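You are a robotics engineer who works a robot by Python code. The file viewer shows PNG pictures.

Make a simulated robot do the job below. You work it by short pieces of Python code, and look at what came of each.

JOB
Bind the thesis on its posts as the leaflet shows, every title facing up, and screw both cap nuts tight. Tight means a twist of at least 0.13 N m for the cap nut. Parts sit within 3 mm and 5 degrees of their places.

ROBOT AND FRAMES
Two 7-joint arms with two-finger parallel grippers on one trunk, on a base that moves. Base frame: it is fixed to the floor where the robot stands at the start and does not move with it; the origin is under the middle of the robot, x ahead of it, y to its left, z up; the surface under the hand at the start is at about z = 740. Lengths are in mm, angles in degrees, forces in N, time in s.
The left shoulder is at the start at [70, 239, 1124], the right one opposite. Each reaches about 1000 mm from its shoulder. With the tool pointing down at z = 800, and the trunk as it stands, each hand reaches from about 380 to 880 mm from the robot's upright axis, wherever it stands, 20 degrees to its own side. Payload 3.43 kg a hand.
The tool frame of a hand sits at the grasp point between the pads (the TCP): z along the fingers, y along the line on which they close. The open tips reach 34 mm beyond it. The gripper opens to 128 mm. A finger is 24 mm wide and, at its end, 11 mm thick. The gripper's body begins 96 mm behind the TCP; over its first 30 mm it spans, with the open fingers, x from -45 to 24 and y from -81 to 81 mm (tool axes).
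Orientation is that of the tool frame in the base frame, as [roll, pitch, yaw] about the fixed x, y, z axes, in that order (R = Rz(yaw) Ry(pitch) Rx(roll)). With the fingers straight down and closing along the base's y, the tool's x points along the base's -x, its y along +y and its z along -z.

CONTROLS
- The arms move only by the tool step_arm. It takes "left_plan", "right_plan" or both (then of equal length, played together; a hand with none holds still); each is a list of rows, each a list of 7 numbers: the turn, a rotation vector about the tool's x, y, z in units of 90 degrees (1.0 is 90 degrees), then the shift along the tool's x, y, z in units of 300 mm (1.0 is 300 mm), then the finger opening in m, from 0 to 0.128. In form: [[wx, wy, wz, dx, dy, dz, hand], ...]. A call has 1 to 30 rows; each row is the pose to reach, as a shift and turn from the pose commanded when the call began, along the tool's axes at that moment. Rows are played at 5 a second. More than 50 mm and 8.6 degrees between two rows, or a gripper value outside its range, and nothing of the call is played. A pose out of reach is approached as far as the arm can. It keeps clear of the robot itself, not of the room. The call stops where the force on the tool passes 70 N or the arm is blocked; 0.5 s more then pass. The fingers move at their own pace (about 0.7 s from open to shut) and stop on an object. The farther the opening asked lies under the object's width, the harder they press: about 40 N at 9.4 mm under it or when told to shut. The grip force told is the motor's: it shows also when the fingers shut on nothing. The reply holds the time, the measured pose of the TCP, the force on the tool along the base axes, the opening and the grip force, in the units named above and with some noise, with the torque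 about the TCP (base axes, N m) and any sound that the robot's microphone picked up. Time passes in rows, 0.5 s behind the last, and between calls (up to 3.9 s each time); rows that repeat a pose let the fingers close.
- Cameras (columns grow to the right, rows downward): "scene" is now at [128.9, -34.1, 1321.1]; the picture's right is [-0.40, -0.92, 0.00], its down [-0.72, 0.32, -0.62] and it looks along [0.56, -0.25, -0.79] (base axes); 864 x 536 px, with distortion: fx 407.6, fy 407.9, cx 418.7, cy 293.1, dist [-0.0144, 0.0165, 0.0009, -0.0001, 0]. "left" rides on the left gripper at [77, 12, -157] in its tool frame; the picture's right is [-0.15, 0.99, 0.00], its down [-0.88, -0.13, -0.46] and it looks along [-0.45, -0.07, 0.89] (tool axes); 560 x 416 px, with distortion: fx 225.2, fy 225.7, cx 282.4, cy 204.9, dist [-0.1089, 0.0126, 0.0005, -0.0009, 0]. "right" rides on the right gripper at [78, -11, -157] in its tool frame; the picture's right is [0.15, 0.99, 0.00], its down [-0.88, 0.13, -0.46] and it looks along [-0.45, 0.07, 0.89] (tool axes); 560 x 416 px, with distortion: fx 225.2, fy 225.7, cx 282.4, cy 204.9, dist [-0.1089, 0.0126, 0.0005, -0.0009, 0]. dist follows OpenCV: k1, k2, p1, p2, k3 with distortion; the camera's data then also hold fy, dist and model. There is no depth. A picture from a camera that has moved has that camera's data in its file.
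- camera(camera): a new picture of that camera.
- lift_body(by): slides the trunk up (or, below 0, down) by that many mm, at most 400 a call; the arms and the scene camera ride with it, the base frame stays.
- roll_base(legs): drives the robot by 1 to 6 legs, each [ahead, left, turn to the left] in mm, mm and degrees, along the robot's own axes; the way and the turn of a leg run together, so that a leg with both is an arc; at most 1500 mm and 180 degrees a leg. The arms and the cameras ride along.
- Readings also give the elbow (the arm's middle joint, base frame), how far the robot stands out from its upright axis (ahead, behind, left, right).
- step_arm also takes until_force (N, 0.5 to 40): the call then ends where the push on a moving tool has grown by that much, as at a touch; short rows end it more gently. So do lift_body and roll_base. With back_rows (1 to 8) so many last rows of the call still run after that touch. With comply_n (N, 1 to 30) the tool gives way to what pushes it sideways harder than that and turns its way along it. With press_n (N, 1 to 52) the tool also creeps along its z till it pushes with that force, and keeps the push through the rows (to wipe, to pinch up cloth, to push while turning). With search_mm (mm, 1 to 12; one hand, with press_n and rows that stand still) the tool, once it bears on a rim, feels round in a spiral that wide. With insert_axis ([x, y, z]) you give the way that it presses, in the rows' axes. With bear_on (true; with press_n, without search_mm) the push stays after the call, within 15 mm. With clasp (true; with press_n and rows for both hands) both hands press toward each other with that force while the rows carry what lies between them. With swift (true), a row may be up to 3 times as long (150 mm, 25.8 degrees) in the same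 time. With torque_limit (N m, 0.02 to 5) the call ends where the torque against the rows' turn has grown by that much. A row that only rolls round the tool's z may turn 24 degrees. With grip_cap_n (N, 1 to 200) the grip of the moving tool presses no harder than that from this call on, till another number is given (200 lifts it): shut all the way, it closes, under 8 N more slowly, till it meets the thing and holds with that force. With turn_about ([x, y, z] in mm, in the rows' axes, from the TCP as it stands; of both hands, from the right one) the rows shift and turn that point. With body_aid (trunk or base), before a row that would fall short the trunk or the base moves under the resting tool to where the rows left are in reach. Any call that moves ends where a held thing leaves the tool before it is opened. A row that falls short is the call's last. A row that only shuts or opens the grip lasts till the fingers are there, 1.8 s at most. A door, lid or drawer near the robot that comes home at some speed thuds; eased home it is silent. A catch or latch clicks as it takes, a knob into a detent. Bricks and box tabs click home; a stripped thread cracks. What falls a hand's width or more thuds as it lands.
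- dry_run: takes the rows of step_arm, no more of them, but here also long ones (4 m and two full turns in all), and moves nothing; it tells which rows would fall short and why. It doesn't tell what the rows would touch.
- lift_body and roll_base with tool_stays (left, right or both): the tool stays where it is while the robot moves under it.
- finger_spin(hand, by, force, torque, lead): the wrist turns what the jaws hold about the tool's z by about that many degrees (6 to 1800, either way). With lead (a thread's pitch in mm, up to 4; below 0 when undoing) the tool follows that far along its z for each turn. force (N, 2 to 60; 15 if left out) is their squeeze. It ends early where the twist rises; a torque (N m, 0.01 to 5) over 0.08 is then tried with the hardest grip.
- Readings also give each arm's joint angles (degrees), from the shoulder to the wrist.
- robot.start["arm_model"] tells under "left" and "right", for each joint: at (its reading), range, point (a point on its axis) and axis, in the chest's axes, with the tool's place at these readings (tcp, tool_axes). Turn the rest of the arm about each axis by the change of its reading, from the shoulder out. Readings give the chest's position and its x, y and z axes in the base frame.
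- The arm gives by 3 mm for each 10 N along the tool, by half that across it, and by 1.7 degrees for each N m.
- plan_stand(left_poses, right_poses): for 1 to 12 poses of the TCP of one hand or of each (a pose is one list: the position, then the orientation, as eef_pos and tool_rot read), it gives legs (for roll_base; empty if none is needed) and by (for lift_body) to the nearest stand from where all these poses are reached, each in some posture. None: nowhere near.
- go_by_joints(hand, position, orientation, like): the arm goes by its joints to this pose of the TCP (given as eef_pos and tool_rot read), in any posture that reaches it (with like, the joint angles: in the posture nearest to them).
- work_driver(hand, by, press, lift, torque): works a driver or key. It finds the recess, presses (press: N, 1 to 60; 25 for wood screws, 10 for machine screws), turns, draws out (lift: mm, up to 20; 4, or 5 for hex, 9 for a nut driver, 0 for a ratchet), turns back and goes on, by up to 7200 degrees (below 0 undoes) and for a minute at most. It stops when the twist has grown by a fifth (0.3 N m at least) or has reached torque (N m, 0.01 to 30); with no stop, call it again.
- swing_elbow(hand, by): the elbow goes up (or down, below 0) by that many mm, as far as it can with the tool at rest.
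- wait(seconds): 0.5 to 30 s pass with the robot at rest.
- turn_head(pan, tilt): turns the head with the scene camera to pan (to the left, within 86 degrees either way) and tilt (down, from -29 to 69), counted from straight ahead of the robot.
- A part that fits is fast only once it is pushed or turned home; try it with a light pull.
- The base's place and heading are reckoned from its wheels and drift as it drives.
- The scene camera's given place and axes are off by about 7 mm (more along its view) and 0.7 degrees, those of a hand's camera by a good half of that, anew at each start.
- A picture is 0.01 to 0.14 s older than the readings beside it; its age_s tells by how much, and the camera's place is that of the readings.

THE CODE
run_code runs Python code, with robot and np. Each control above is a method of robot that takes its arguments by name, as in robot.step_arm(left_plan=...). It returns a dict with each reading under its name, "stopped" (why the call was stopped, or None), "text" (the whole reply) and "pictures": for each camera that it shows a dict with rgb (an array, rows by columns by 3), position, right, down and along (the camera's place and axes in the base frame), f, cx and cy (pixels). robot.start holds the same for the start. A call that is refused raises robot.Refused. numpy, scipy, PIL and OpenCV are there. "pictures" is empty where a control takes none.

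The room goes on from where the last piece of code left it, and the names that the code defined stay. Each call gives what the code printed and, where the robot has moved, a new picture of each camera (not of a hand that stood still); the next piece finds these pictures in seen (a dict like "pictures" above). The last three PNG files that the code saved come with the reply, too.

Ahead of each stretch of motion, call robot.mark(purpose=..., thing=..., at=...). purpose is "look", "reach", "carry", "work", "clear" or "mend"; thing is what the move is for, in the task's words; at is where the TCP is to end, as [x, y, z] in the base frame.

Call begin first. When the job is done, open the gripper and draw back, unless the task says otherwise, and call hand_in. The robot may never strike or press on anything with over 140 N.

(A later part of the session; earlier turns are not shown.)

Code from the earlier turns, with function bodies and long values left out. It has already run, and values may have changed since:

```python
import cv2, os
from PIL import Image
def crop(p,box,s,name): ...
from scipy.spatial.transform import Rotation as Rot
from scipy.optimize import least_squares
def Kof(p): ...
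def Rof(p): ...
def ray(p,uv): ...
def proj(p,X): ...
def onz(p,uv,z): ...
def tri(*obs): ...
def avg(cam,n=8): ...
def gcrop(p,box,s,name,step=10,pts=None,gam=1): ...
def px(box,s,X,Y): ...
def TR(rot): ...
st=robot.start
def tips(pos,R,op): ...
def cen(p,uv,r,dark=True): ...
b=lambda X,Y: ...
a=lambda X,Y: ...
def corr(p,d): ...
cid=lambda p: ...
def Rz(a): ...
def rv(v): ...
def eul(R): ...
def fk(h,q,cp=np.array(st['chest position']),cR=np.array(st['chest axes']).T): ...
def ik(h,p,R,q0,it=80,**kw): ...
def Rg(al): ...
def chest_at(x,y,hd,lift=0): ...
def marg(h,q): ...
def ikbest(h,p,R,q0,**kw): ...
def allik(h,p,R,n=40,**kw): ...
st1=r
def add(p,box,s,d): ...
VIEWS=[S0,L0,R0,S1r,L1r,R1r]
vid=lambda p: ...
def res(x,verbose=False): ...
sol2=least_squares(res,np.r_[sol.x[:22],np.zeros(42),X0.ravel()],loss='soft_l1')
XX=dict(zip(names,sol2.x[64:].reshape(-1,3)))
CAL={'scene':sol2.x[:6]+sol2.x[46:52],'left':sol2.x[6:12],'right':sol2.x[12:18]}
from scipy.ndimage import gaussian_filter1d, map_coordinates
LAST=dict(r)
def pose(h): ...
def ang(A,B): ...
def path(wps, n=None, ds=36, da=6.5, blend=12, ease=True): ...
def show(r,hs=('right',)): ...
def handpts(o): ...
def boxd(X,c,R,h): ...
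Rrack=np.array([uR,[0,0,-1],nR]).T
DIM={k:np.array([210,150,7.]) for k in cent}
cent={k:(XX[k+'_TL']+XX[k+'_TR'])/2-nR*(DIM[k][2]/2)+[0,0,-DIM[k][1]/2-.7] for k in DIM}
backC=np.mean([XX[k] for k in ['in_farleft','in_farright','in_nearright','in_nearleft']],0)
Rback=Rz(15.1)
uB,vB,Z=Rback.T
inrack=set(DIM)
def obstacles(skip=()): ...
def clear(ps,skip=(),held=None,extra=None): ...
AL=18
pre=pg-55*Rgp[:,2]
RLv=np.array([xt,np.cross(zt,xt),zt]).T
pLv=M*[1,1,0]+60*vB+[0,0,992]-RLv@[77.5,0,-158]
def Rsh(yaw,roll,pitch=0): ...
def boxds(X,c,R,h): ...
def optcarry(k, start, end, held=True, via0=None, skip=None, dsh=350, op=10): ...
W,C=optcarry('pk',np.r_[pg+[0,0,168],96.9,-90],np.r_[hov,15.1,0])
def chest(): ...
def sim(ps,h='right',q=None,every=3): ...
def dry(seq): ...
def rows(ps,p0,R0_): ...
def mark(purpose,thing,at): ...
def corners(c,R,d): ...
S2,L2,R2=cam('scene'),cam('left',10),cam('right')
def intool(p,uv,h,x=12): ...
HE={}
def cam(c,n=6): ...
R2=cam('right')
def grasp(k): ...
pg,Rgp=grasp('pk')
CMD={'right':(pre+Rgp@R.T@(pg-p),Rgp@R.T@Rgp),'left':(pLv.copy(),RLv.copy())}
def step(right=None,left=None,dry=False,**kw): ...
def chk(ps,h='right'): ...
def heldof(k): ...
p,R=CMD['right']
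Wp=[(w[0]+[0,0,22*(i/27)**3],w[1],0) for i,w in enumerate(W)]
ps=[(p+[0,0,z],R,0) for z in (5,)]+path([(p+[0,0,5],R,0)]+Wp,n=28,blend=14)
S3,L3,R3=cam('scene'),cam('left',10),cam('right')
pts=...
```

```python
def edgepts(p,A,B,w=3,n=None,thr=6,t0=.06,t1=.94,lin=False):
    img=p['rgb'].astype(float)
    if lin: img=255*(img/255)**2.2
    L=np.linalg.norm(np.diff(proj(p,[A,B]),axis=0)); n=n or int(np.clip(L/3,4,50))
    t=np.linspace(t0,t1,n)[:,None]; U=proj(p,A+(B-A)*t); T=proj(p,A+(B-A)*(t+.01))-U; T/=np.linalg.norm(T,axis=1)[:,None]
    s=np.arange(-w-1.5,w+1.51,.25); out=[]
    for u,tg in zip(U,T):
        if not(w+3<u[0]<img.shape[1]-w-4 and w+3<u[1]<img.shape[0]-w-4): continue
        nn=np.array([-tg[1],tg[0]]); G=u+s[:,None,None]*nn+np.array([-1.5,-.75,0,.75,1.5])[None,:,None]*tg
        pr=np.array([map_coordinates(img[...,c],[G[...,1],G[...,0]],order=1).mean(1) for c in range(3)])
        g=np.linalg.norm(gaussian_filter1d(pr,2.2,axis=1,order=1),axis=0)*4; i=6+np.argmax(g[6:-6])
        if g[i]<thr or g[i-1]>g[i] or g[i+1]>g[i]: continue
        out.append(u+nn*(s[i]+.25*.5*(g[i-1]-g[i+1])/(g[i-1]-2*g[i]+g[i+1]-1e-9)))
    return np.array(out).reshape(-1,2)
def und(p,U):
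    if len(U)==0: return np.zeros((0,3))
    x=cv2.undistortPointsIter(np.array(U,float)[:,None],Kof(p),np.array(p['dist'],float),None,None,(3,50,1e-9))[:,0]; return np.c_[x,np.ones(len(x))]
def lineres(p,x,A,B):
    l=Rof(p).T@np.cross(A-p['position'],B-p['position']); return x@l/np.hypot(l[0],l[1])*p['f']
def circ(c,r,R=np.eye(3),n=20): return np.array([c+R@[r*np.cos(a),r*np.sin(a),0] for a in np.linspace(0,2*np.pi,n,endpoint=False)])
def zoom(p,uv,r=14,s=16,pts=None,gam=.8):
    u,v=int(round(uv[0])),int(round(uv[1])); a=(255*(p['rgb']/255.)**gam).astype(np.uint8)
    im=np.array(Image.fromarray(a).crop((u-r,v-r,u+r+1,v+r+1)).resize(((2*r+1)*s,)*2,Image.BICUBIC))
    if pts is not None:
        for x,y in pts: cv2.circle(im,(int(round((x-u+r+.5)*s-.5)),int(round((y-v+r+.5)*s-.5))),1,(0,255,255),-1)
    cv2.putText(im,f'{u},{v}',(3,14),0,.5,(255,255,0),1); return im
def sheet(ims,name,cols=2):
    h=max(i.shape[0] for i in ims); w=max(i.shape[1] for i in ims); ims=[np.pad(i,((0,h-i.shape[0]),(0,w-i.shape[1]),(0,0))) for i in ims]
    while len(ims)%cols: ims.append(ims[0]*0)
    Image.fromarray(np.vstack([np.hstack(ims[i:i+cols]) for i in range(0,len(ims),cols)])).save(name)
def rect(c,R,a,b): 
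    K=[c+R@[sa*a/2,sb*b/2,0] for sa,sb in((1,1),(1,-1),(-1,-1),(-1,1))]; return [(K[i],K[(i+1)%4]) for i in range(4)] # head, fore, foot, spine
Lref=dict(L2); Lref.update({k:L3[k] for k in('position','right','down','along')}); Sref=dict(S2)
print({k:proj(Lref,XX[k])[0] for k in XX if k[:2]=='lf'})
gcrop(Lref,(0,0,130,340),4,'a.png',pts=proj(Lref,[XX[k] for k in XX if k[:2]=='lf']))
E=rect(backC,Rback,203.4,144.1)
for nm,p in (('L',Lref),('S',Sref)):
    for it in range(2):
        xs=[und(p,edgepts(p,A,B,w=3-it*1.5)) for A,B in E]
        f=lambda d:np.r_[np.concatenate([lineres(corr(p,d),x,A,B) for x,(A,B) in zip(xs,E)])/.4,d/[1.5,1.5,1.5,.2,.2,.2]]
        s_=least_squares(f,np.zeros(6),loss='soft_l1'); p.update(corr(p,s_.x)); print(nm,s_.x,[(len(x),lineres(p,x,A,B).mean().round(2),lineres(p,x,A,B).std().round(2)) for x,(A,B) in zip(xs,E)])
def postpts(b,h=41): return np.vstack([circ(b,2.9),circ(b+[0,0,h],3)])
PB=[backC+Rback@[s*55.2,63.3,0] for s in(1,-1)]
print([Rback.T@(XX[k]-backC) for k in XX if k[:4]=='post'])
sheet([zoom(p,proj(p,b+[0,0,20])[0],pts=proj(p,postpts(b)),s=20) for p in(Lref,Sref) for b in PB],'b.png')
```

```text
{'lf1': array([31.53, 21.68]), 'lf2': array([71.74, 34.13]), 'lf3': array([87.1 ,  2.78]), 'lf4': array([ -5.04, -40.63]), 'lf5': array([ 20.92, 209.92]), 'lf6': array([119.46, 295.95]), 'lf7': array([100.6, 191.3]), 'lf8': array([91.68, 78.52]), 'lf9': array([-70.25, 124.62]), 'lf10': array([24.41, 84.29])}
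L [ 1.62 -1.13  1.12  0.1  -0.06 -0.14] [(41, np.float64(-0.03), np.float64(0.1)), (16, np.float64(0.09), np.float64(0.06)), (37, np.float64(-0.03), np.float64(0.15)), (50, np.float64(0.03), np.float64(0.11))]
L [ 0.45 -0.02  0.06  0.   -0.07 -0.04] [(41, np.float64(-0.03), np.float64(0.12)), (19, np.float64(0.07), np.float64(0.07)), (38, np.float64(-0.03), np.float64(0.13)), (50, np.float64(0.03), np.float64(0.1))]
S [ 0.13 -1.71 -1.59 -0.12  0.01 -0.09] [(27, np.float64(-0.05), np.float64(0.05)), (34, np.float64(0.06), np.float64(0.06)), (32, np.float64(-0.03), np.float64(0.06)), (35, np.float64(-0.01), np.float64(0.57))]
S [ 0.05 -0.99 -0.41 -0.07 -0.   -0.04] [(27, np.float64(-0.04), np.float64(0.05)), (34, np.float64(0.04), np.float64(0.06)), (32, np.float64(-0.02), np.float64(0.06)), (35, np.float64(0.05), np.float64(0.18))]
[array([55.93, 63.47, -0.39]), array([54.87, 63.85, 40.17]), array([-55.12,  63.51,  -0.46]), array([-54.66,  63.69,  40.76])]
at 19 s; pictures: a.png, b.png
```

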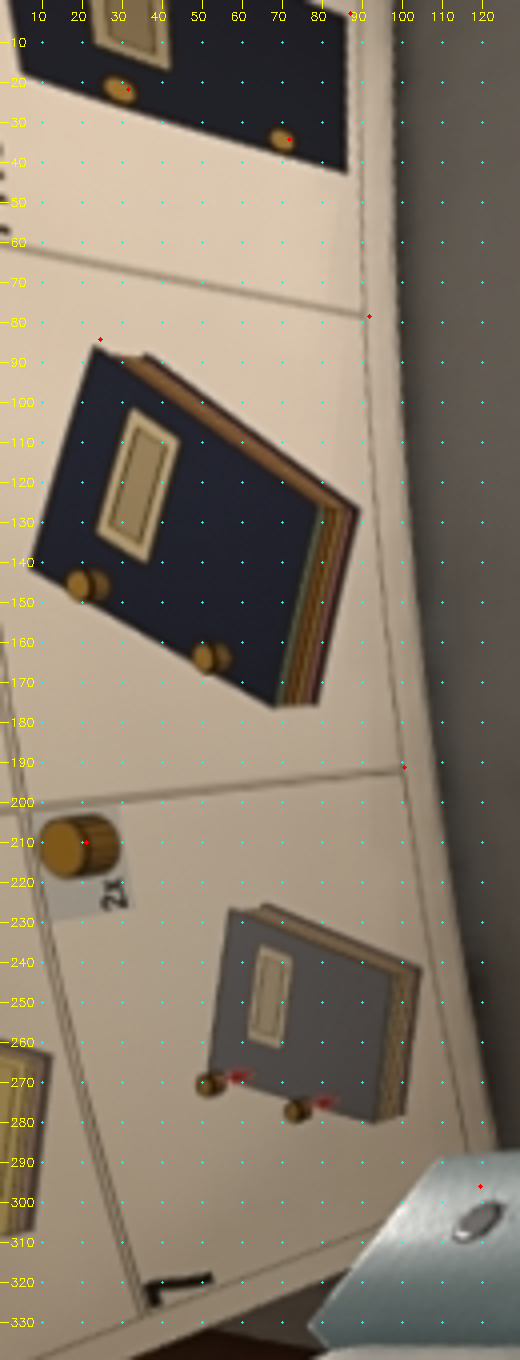

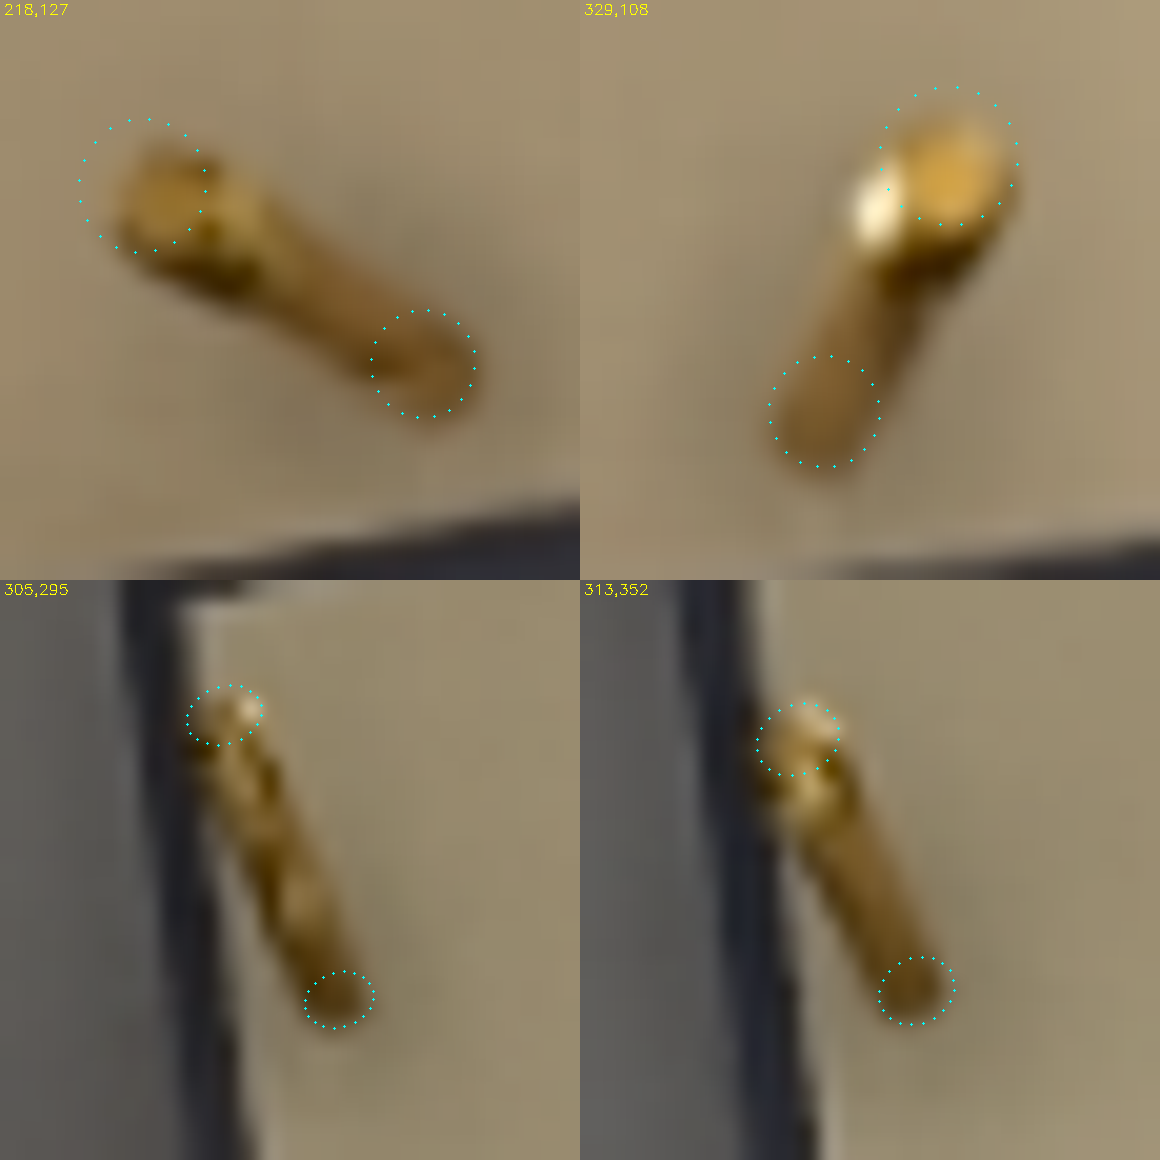

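```python
T1=tri((Lref,(211.9,122.5)),(Sref,(302.0,287.6))); T2=tri((Lref,(333.1,102.4)),(Sref,(309.7,345.6))); print(T1,T2)
ZT=782.8
PT=np.array([onz(Lref,(211.9,122.5),ZT),onz(Lref,(333.1,102.4),ZT)]); print(PT,(PT-backC)@Rback)
LF=np.array([XX[k] for k in XX if k[:2]=='lf']); lfc=LF.mean(0); lfn=np.linalg.svd(LF-lfc)[2][2]
def onpl(p,uv,c,n):
    o,d=ray(p,uv); return o+d*((c-o)@n)/(d@n)
def gray(p):
    g=np.log(cv2.cvtColor(p['rgb'],cv2.COLOR_RGB2GRAY).astype(np.float32)+8); g=g-cv2.GaussianBlur(g,(0,0),4); return np.clip(128+110*g,0,255).astype(np.uint8)
def feats(p,regs):
    g=gray(p); U=[];X=[]
    for poly,c,n in regs:
        m=np.zeros_like(g); cv2.fillPoly(m,[np.array(poly,np.int32)],255)
        f=cv2.goodFeaturesToTrack(g,40,.06,8,mask=m)[:,0]; U+=list(f); X+=[onpl(p,u,np.array(c,float),np.array(n,float)) for u in f]
    return g,np.array(U,np.float32),np.array(X)
FE={'left':feats(Lref,[([(10,10),(85,10),(105,280),(10,310)],lfc,lfn),([(425,215),(550,200),(550,255),(425,255)],(0,0,0),Z),([(440,10),(550,10),(550,35),(440,28)],(0,0,0),Z)]),
'scene':feats(Sref,[([(150,75),(395,52),(410,215),(350,215),(230,200),(180,180)],lfc,lfn),([(10,300),(130,290),(100,380),(10,380)],(0,0,420),Z),([(730,130),(810,125),(860,200),(790,220)],(0,0,790),Z),([(515,142),(635,135),(680,205),(625,205),(610,160),(515,165)],(0,0,752),Z),([(605,480),(660,480),(660,525),(605,525)],(0,0,0),Z),([(85,430),(160,430),(160,460),(85,460)],(0,0,735),Z)])}
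REF={'left':Lref,'scene':Sref}
def reg(c,p=None,n=8):
    p=p or avg(c,n); g0,U,X=FE[c]; g=gray(p)
    V,s,e=cv2.calcOpticalFlowPyrLK(g0,g,U[:,None],None,winSize=(15,15),maxLevel=2,criteria=(3,50,.001))
    ok=(s[:,0]==1)&(e[:,0]<8); V=V[ok,0]; q=dict(REF[c]); q['rgb']=p['rgb']
    s_=least_squares(lambda d:np.r_[(proj(corr(q,d),X[ok])-V).ravel()/.15,d/[3,3,3,.4,.4,.4]],np.zeros(6),loss='soft_l1')
    q=corr(q,s_.x); print('reg',c,ok.sum(),len(ok),s_.x,np.median(np.abs(proj(q,X[ok])-V)).round(2)); return q
L3=reg('left',L3); S3=reg('scene',S3)
def fitrect(views,c,R,ab,ws=(5,3,1.5),free=False,prior=(6,6,4,2,2,2)):
    ab=np.array(ab,float)
    for w in ws:
        E=rect(c,R,*ab); xs=[(p,i,und(p,edgepts(p,*E[i],w=w))) for p,ids in views for i in ids]
        def f(d):
            E=rect(c+d[:3],rv(d[3:6])@R,*(ab+d[6:]))
            return np.r_[np.concatenate([lineres(p,x,*E[i]) for p,i,x in xs])/.25,d/np.r_[prior,[3 if free else .001]*2]]
        d=least_squares(f,np.zeros(8),loss='soft_l1').x; d=least_squares(f,d,loss='cauchy').x; c=c+d[:3]; R=rv(d[3:6])@R; ab=ab+d[6:]
    E=rect(c,R,*ab); print('fit',c,eul(R),ab,[(i,len(x),float(np.median(lineres(p,x,*E[i])).round(2))) for p,i,x in xs if len(x)])
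    return c,R,ab
p,R=pose('right'); Rs=R@Rg(AL).T; c0=p+Rs@[107,34,3.2]; print(c0,eul(Rs))
hl=[px((120,0),5,405,753),px((120,0),5,1163,627)]; hs=[px((250,150),3.6,95,456),px((250,150),3.6,114,673)]
print([tri((L3,a),(S3,b)) for a,b in zip(hl,hs)])
print(tri((L3,px((120,0),5,123,903)),(S3,px((250,150),3.6,54,379))),tri((L3,px((120,0),5,1524,682)),(S3,px((250,150),3.6,85,795))))
```

```text
(array([526.54,  33.52, 783.53]), [0.5, 0.5]) (array([420.22,   4.93, 783.72]), [0.5, 0.5])
[[526.37  33.65 782.8 ]
 [419.78   5.   782.8 ]] [[ 54.78  63.57  39.04]
 [-55.6   63.68  39.04]]
reg left 63 63 [-0.09  1.06  0.13  0.08  0.01  0.  ] 0.03
reg scene 74 124 [-2.35  1.34 -0.65  0.07  0.09 -0.06] 0.05
[491.24 -38.4  826.41] [-0.09  0.29 15.4 ]
[(array([515.99,  63.19, 826.34]), [0.6, 0.6]), (array([410.28,  34.28, 827.58]), [0.3, 0.3])]
(array([560.34,  90.27, 825.59]), [0.2, 0.2]) (array([359.13,  34.65, 829.14]), [0.4, 0.4])
at 19 s; pictures: none, as the robot has not moved
```

```python
c,Rs,ab=fitrect([(L3,(0,2,3)),(S3,(0,1,2,3))],c0+28*vB,Rs,(210,150),free=True)
p,R=pose('right'); print('tcp in sheet',Rs.T@(p-c))
H=np.array([onpl(L3,u,c,Rs[:,2]) for u in hl]); print((H-c)@Rs)
pts=np.vstack([tips(p,R,6.4),[p],[e[0] for e in rect(c,Rs,*ab)]])
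gcrop(S3,(250,220,540,480),5,'a.png',pts=proj(S3,pts),step=20)
gcrop(R3,(220,70,430,280),6,'b.png',pts=proj(R3,pts),step=20)
```

```text
fit [479.79 -11.29 826.33] [-0.44 -1.   15.49] [206.29 153.15] [(0, 48, 0.03), (3, 50, -0.03), (0, 32, -0.2), (1, 37, -0.0), (2, 38, -0.03), (3, 39, 0.13)]
tcp in sheet [-103.3   -63.     -1.21]
[[ 54.12  62.66   0.  ]
 [-55.68  62.26   0.  ]]
at 19 s; pictures: a.png, b.png
```

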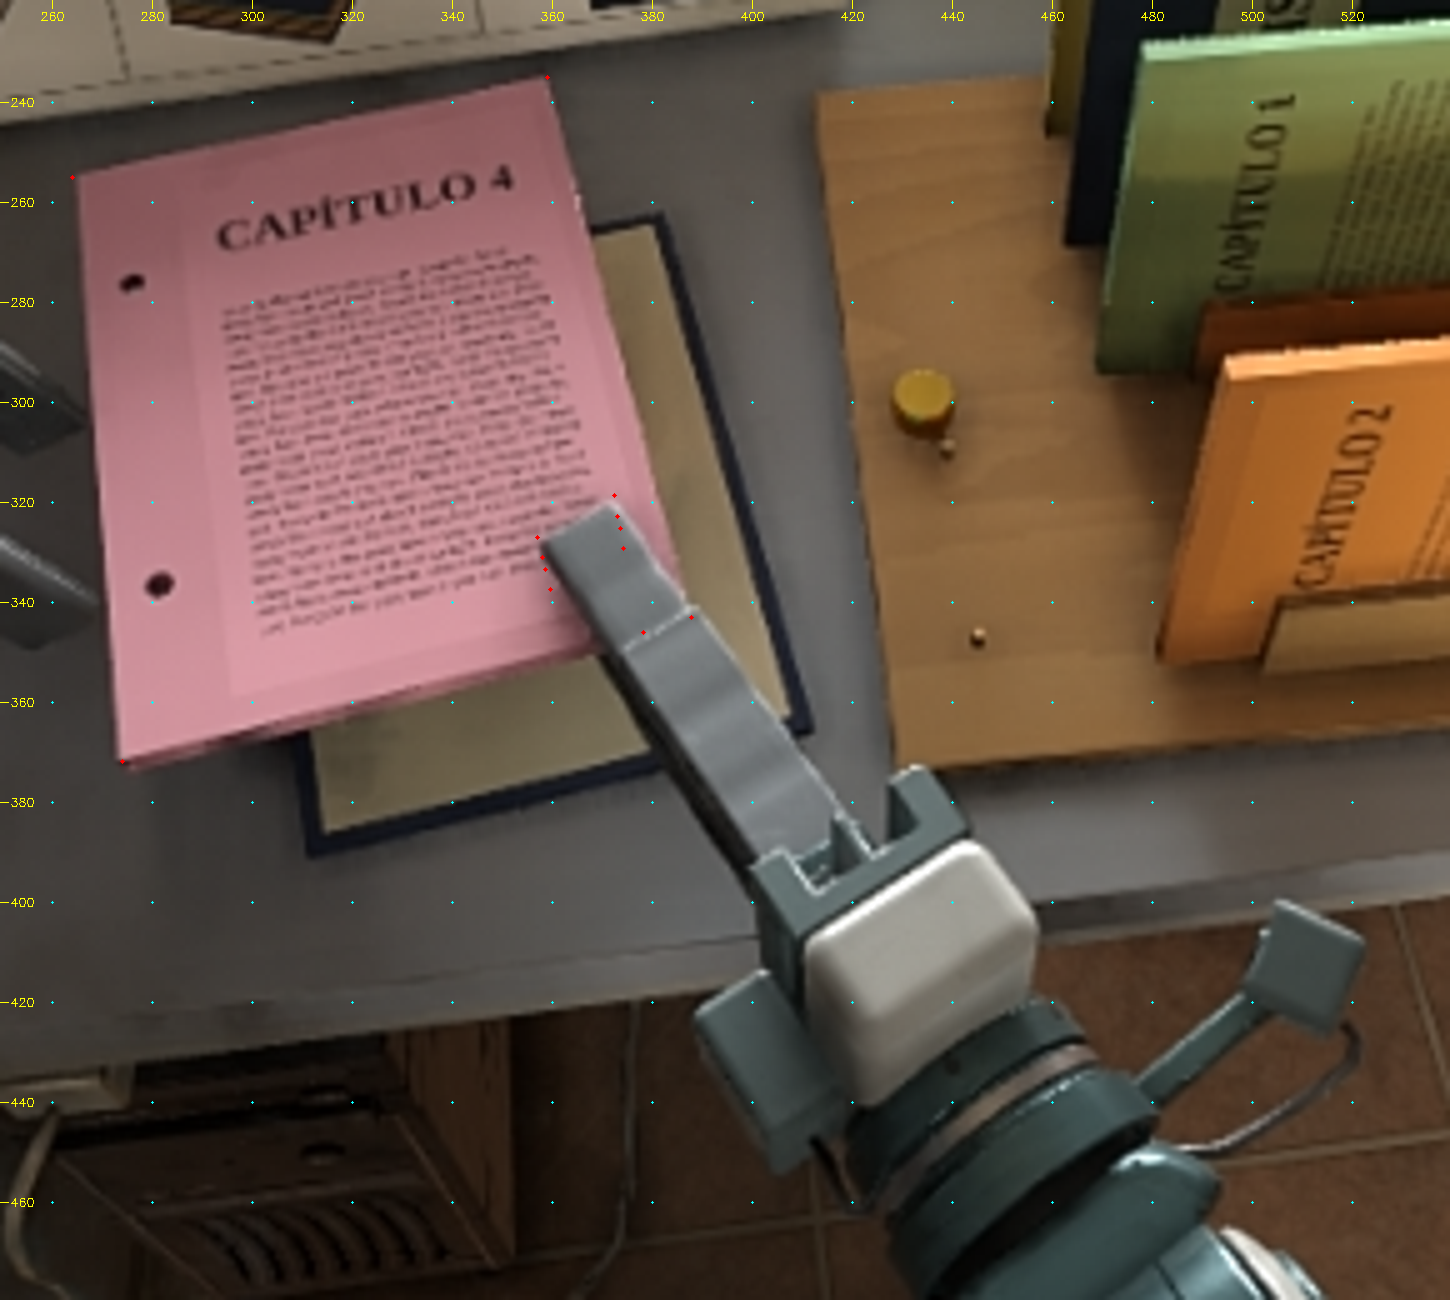

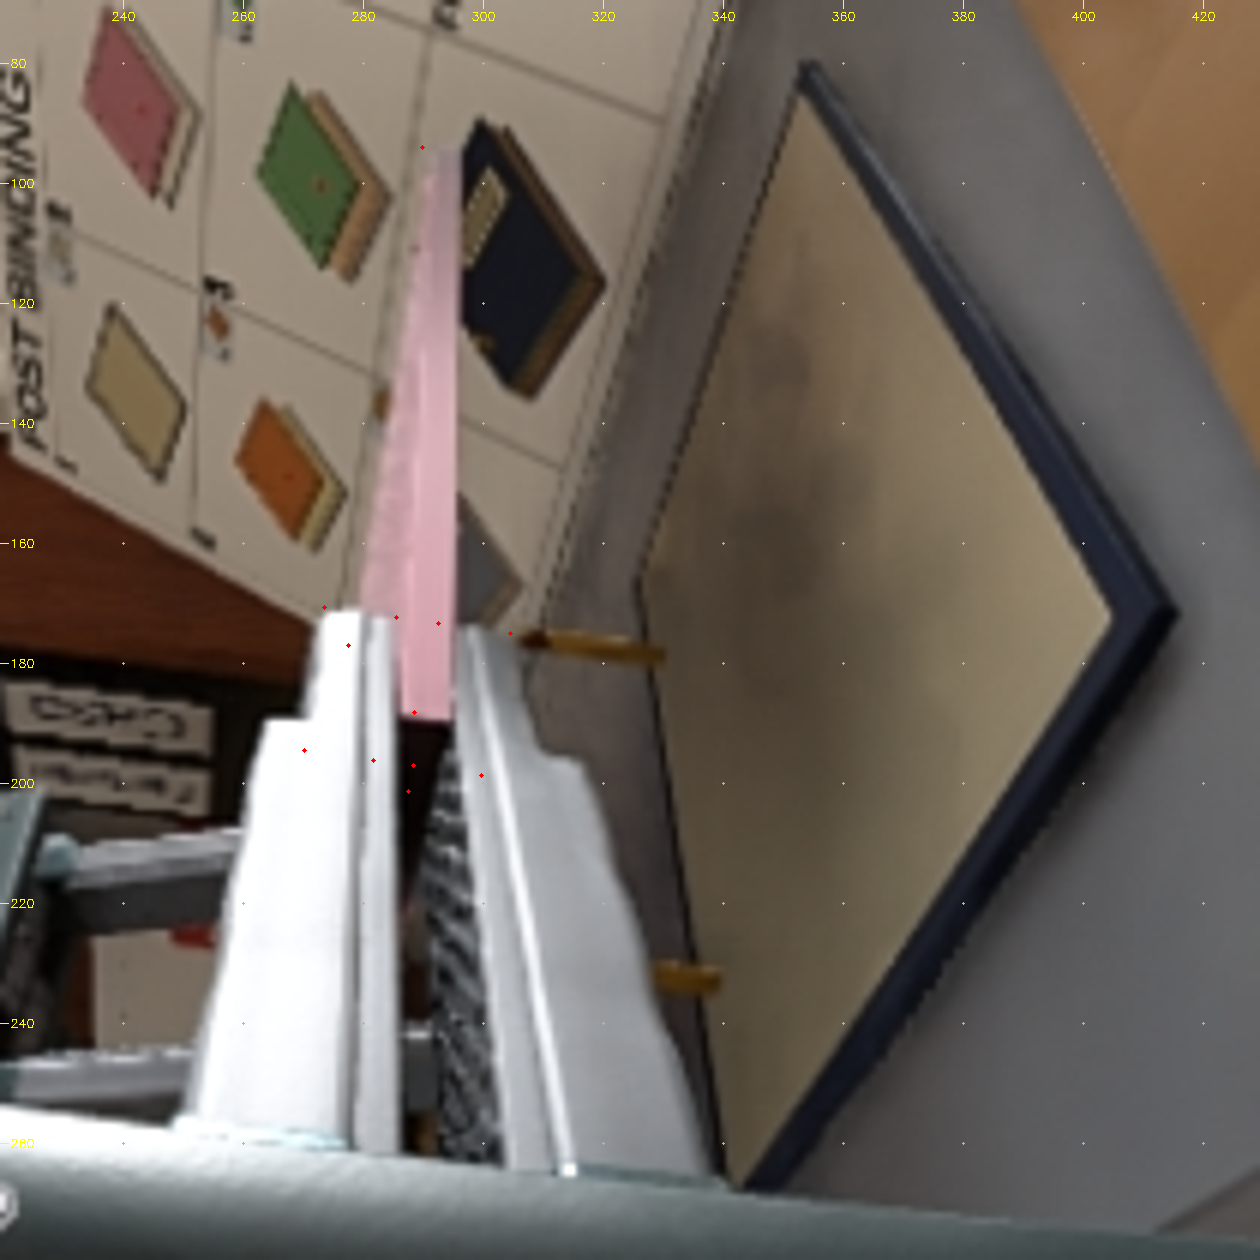

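```python
def holefit(p,X,n=Z,rad=4.0):
    # centre of a hole's upper rim, on the plane through X; rim = where the colour leaves that of the face
    X=np.array(X,float); img=p['rgb'].astype(float); e1=np.cross(n,[0,1,0]); e1/=np.linalg.norm(e1); e2=np.cross(n,e1)
    A=np.linspace(0,2*np.pi,36,endpoint=False); D=np.cos(A)[:,None]*e1+np.sin(A)[:,None]*e2; rr=np.arange(7.5,1.5,-.1)
    for it in range(3):
        pts=[]
        for d in D:
            U=proj(p,X+rr[:,None]*d); pr=np.array([map_coordinates(img[...,c],[U[:,1],U[:,0]],order=1) for c in range(3)]).T
            df=np.linalg.norm(pr-pr[:10].mean(0),axis=1); g=np.linalg.norm(gaussian_filter1d(pr,2.5,axis=0,order=1),axis=1)
            for i in range(10,len(rr)-1):
                if g[i]>=g[i-1] and g[i]>g[i+1] and g[i]>max(.45*g.max(),.8): pts.append(X+rr[i]*d); break
        pts=np.array(pts)
        s=least_squares(lambda x:np.r_[(np.linalg.norm(pts-X-x[0]*e1-x[1]*e2,axis=1)-x[2])/.15,(x[2]-rad)/.05],[0,0,rad],loss='cauchy').x
        X=X+s[0]*e1+s[1]*e2
    return X,s[2]
def align(H,T,zt,tilt=None):
    # new commanded pose that takes holes H to posts T (xy), hole mid height zt, holes level
    p,R=CMD['right']; a=H[0]-H[1]; b=T[0]-T[1]
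    dyaw=np.degrees(np.arctan2(b[1],b[0])-np.arctan2(a[1],a[0])); pit=np.degrees(np.arctan2(a[2],np.hypot(a[0],a[1])))
    dR=Rz(dyaw) if tilt is None else rv(uB*tilt[0]+vB*(pit+tilt[1]))@Rz(dyaw)
    m=H.mean(0); t=np.r_[T.mean(0)[:2],zt]; print('shift',t-m,'yaw',round(dyaw,2),'far-up',round(pit,2),'span',np.linalg.norm(a).round(2))
    return t+dR@(p-m),dR@R
H=np.array([holefit(L3,onz(L3,u,z))[0] for u,z in zip(hl,(826.3,827.4))]); print(H,[holefit(L3,h)[1] for h in H])
p1,R1_=align(H,PT,793.0,tilt=(0,0.3))
ps=path([(*CMD['right'],0),(p1+[0,0,10],R1_,0),(p1,R1_,0)],n=6,blend=5); print(p1,chk(ps),clear(ps))
mark('carry','pink chapter 4',p1-[0,0,25]); r=step(right=ps)
L4,S4=reg('left'),reg('scene')
Hg=np.c_[PT[:,:2],[792.7,793.3]]
sheet([zoom(p,proj(p,h)[0],pts=proj(p,np.vstack([circ(h,4),circ(t,2.5,n=10)])),r=12,s=22) for p in(L4,S4) for h,t in zip(Hg,PT)],'a.png')
```

```text
[[515.29  63.64 826.3 ]
 [409.96  34.63 827.4 ]] [np.float64(3.7052325969423947), np.float64(3.7181667906031204)]
shift [ 10.45 -29.81 -33.85] yaw -0.35 far-up -0.58 span 109.25
[ 407.07 -131.59  789.65] (6, np.float64(12.1), np.float64(0.1)) {'bl': 189, 'ye': 232, 'gr': 153, 'or': 88, 'table': 11, 'leaflet': 238, 'cup': 329}
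t 20.4 stopped: None | chest [3.5, -146.1, 1124.4]
  right eef_pos=[404.9, -129.8, 790.9] tool_rot=[-90.0, -0.3, -57.0] force=[-0.5, -0.2, -3.1] moment=[-0.17, 0.14, 0.0] opening=6.4 finger_force=40.1 joint angles=[-20.8, 12.8, -37.1, 131.6, -19.9, -18.0, -74.1] elbow=[-52.4, -463.1, 717.5]
   ["right joints allow a turn about the tool's z of: [130.0, -160.0]"]
   meas-aim right [-2.17  1.79  1.25] [-0.32  0.1   0.25]
reg left 63 63 [-0.    1.37  0.17  0.09  0.01 -0.01] 0.02
reg scene 75 124 [-2.31  1.39 -0.7   0.08  0.09 -0.06] 0.04
at 20 s; pictures: scene, right, a.png
```

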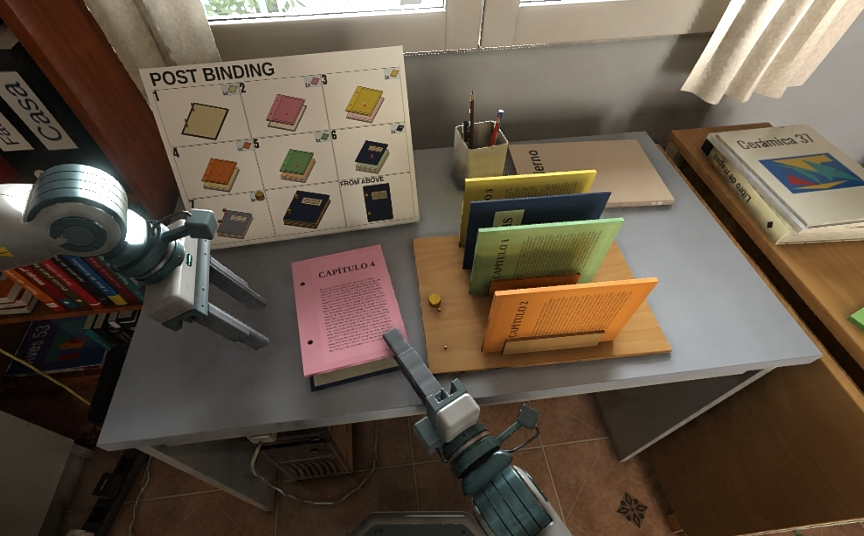

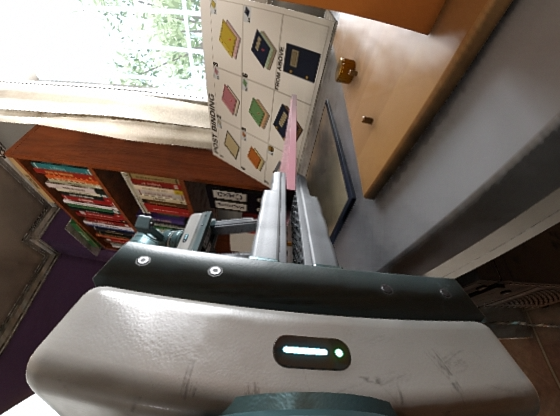

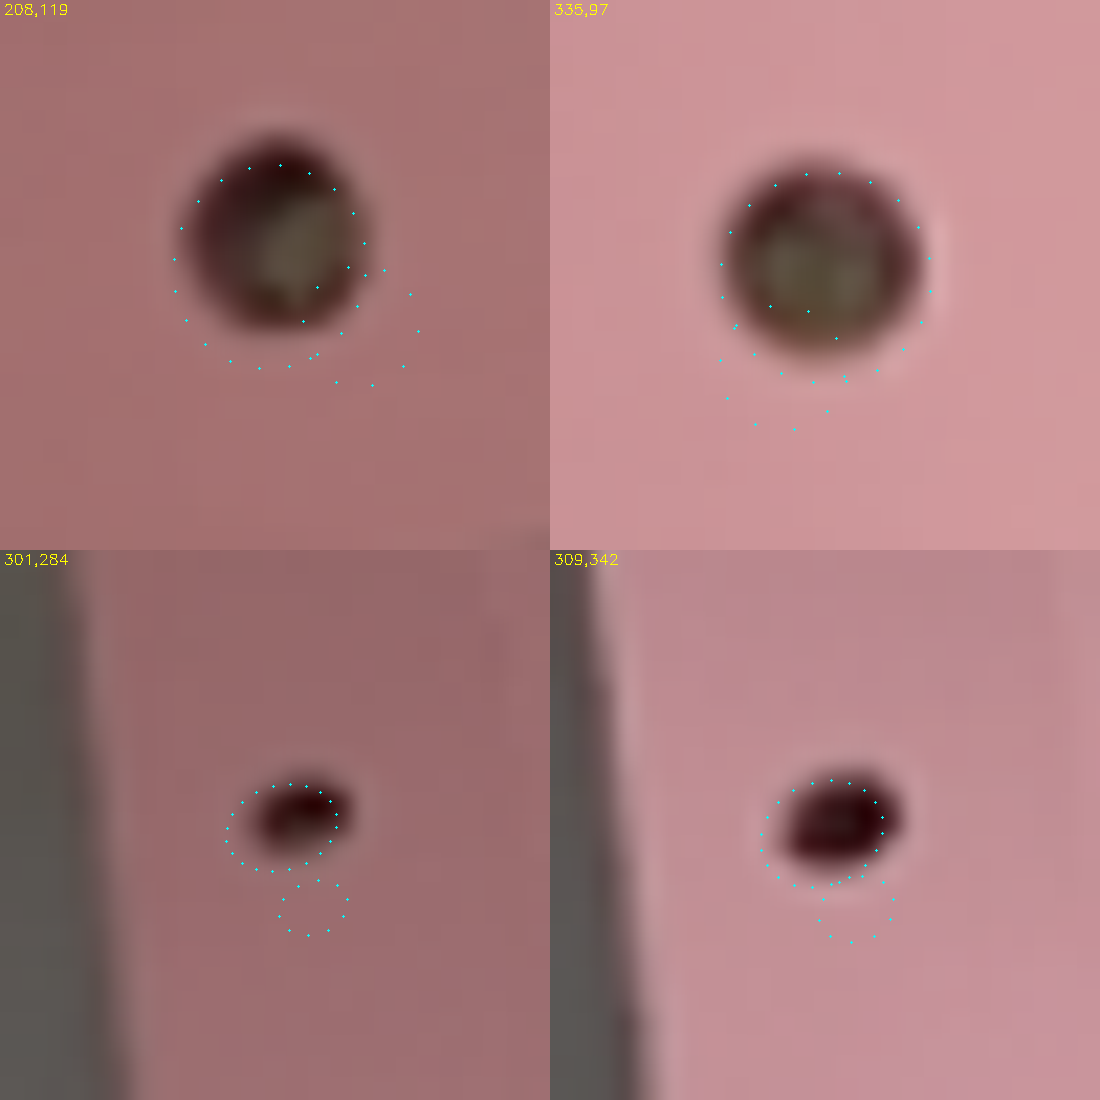

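```python
def holes(L,S,Hg):
    out=[]
    for h in Hg:
        a=holefit(L,h,rad=3.85)[0]; b=holefit(S,a,rad=3.6)[0]
        X,e=tri((L,proj(L,a)[0]),(S,proj(S,b)[0])); X2=onz(L,proj(L,a)[0],X[2]-.8); out.append(X2); print('hole',X2,e)
    return np.array(out)
H=holes(L4,S4,Hg); print((H-PT)@Rback)
p1,R1_=align(H,PT,792.0)
low_=(p1-[0,0,24.5],R1_,0); print(low_[0],clear([low_]))
```

```text
hole [526.55  32.28 791.58] [0.6, 0.6]
hole [419.92   4.12 792.56] [0.5, 0.5]
[[-0.18 -1.37  8.78]
 [-0.1  -0.88  9.76]]
shift [-0.16  1.12 -0.07] yaw 0.25 far-up -0.51 span 110.3
[ 407.57 -130.75  765.08] {'bl': 189, 'ye': 232, 'gr': 153, 'or': 88, 'table': 7, 'leaflet': 234, 'cup': 329}
at 20 s; pictures: none, as the robot has not moved
```

```python
ps=[(p1,R1_,0)]+[(p1-[0,0,z],R1_,0) for z in (1.5,3.5,6,9,12,16,20,23,24.5)]
r=step(right=ps,until_force=4)
L5,S5,R5=reg('left'),reg('scene'),cam('right')
sheet([zoom(p,proj(p,t-[0,0,10])[0],pts=proj(p,circ(t,2.5,n=10)),r=16,s=16) for p in(L5,S5) for t in PT],'a.png')
gcrop(R5,(240,80,400,280),5,'b.png',step=20)
```

```text
t 23.5 stopped: None | chest [3.5, -146.1, 1124.4]
  right eef_pos=[406.8, -128.9, 765.8] tool_rot=[-89.7, -0.1, -57.1] force=[0.0, -0.4, -2.3] moment=[-0.13, 0.13, 0.01] opening=6.4 finger_force=40.0 joint angles=[-21.8, 12.2, -35.8, 127.4, -20.7, -12.8, -73.3] elbow=[-59.3, -460.8, 721.7]
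   ["right joints allow a turn about the tool's z of: [150.0, -160.0]"]
   meas-aim right [-0.77  1.85  0.72] [ 0.01 -0.04 -0.1 ]
reg left 63 63 [ 0.    1.3   0.13  0.09  0.01 -0.01] 0.03
reg scene 73 124 [-2.37  1.45 -0.72  0.08  0.09 -0.06] 0.04
at 24 s; pictures: scene, right, a.png, b.png
```

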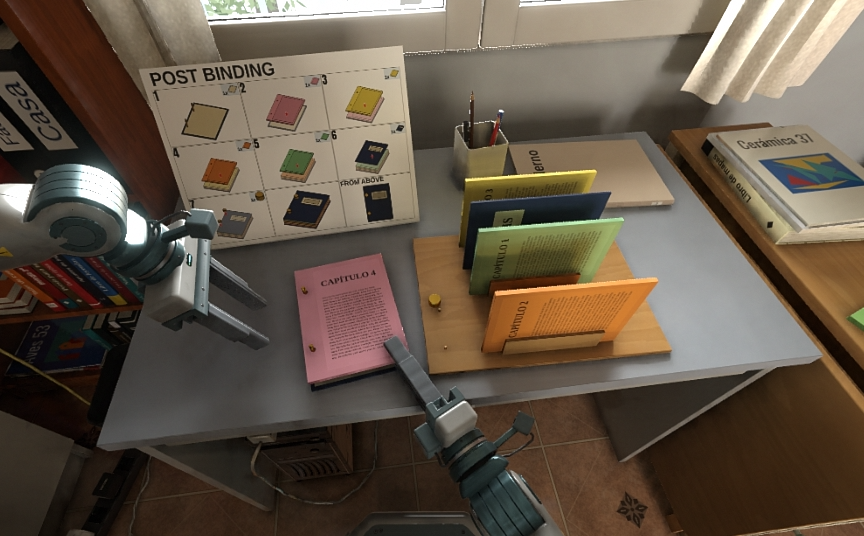

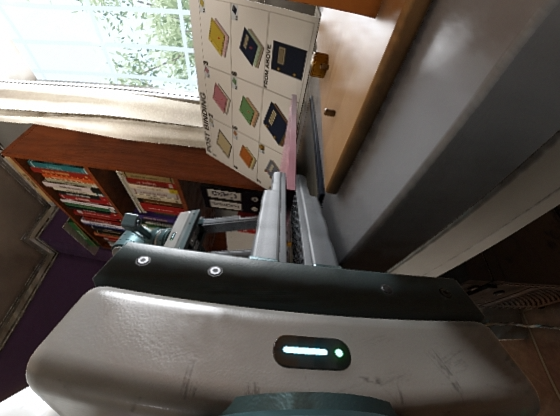

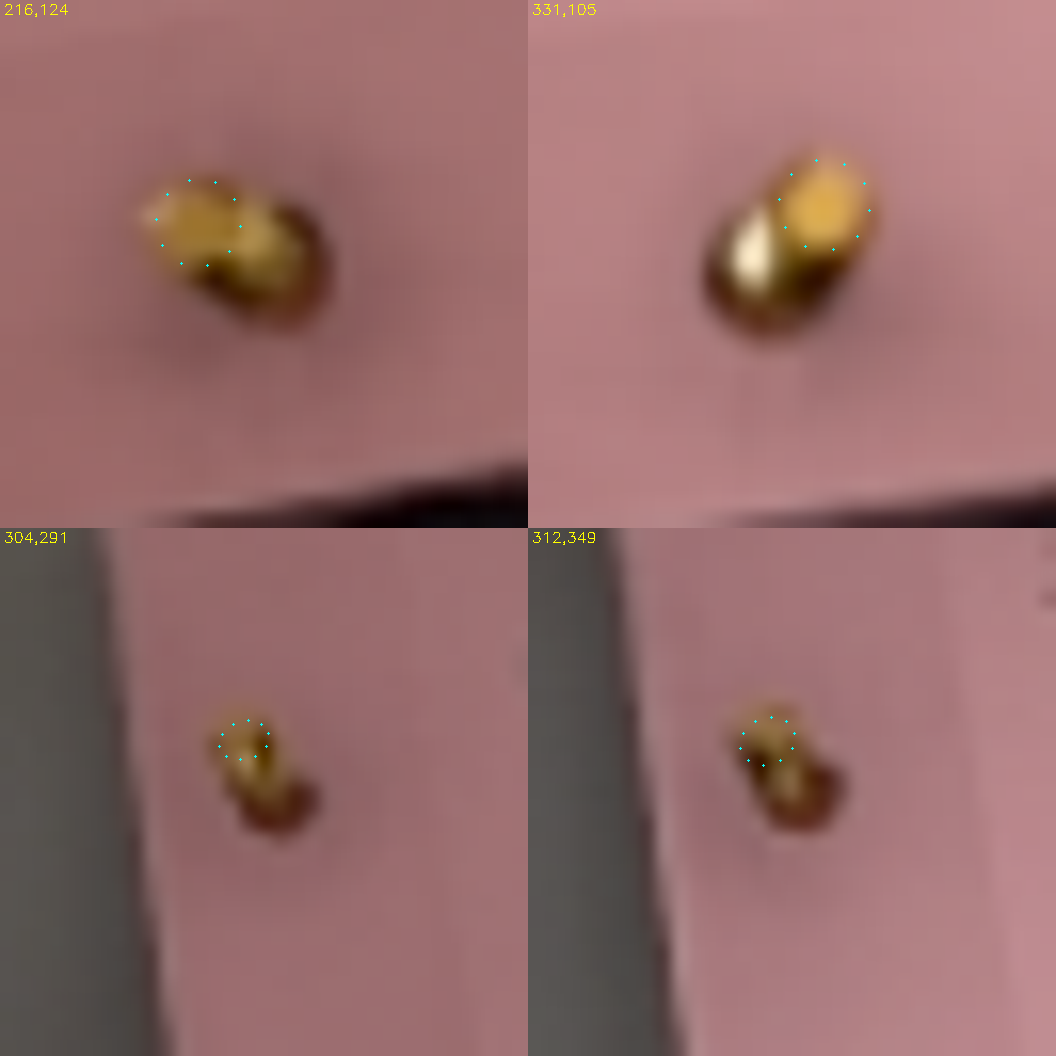

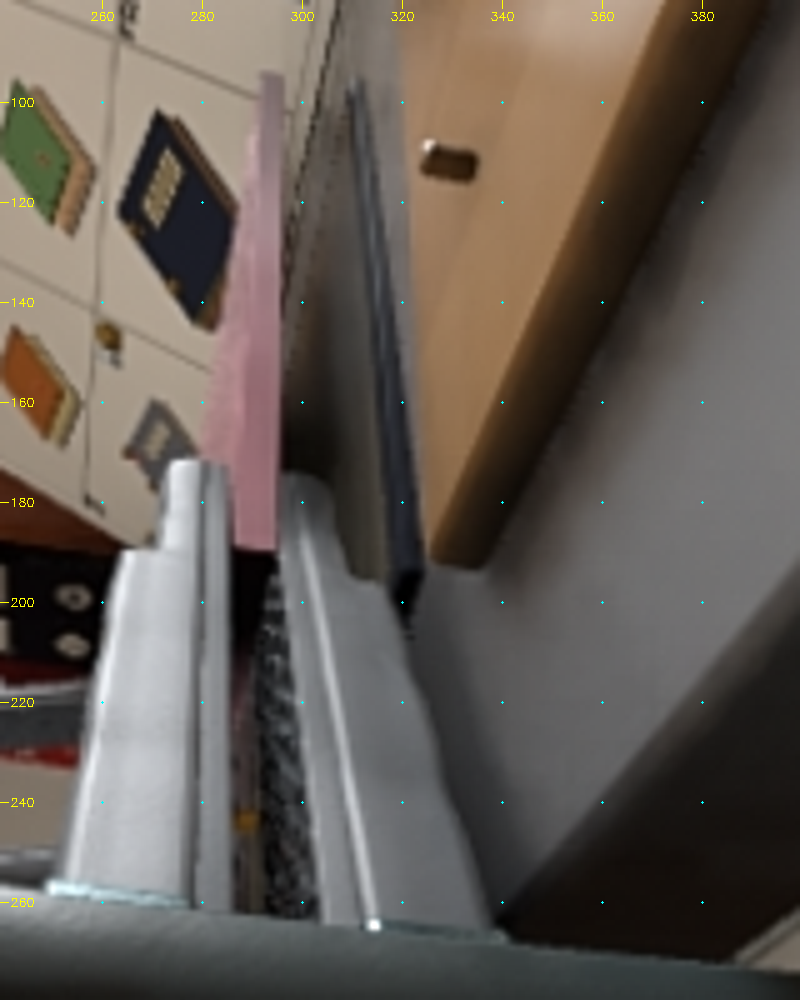

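```python
p,R=CMD['right']; zt_=R[:,2]
mark('clear','pink chapter 4',p-55*zt_)
ps=[(p+[0,0,2.8],R,14),(p+[0,0,3.0],R,14),(p+[0,0,3]-3*zt_,R,14),(p+[0,0,2]-11*zt_,R,14),(p+[0,0,1]-20*zt_,R,14)]
r=step(right=ps)
L5,S5,R5=reg('left'),reg('scene'),cam('right')
sheet([zoom(p,proj(p,t-[0,0,10])[0],pts=proj(p,circ(t,2.5,n=10)),r=26,s=10) for p in(L5,S5) for t in PT],'a.png')
gcrop(R5,(240,80,400,280),5,'b.png',step=20)
```

```text
t 25.0 stopped: None | chest [3.3, -146.2, 1124.4]
  right eef_pos=[389.1, -139.2, 766.7] tool_rot=[-89.8, -0.1, -57.0] force=[0.6, 1.0, -0.4] moment=[-0.02, 0.02, 0.03] opening=14.3 finger_force=0.5 joint angles=[-24.5, 13.7, -35.1, 129.4, -21.1, -11.9, -73.1] elbow=[-79.5, -468.0, 730.4]
   ["right joints allow a turn about the tool's z of: [170.0, -160.0]"]
   meas-aim right [-1.7   2.45  0.71] [-0.05  0.04 -0.  ]
reg left 63 63 [ 0.14  1.25  0.04  0.09 -0.   -0.  ] 0.02
reg scene 74 124 [-2.16  1.63 -0.93  0.09  0.08 -0.06] 0.04
at 25 s; pictures: scene, right, a.png, b.png
```

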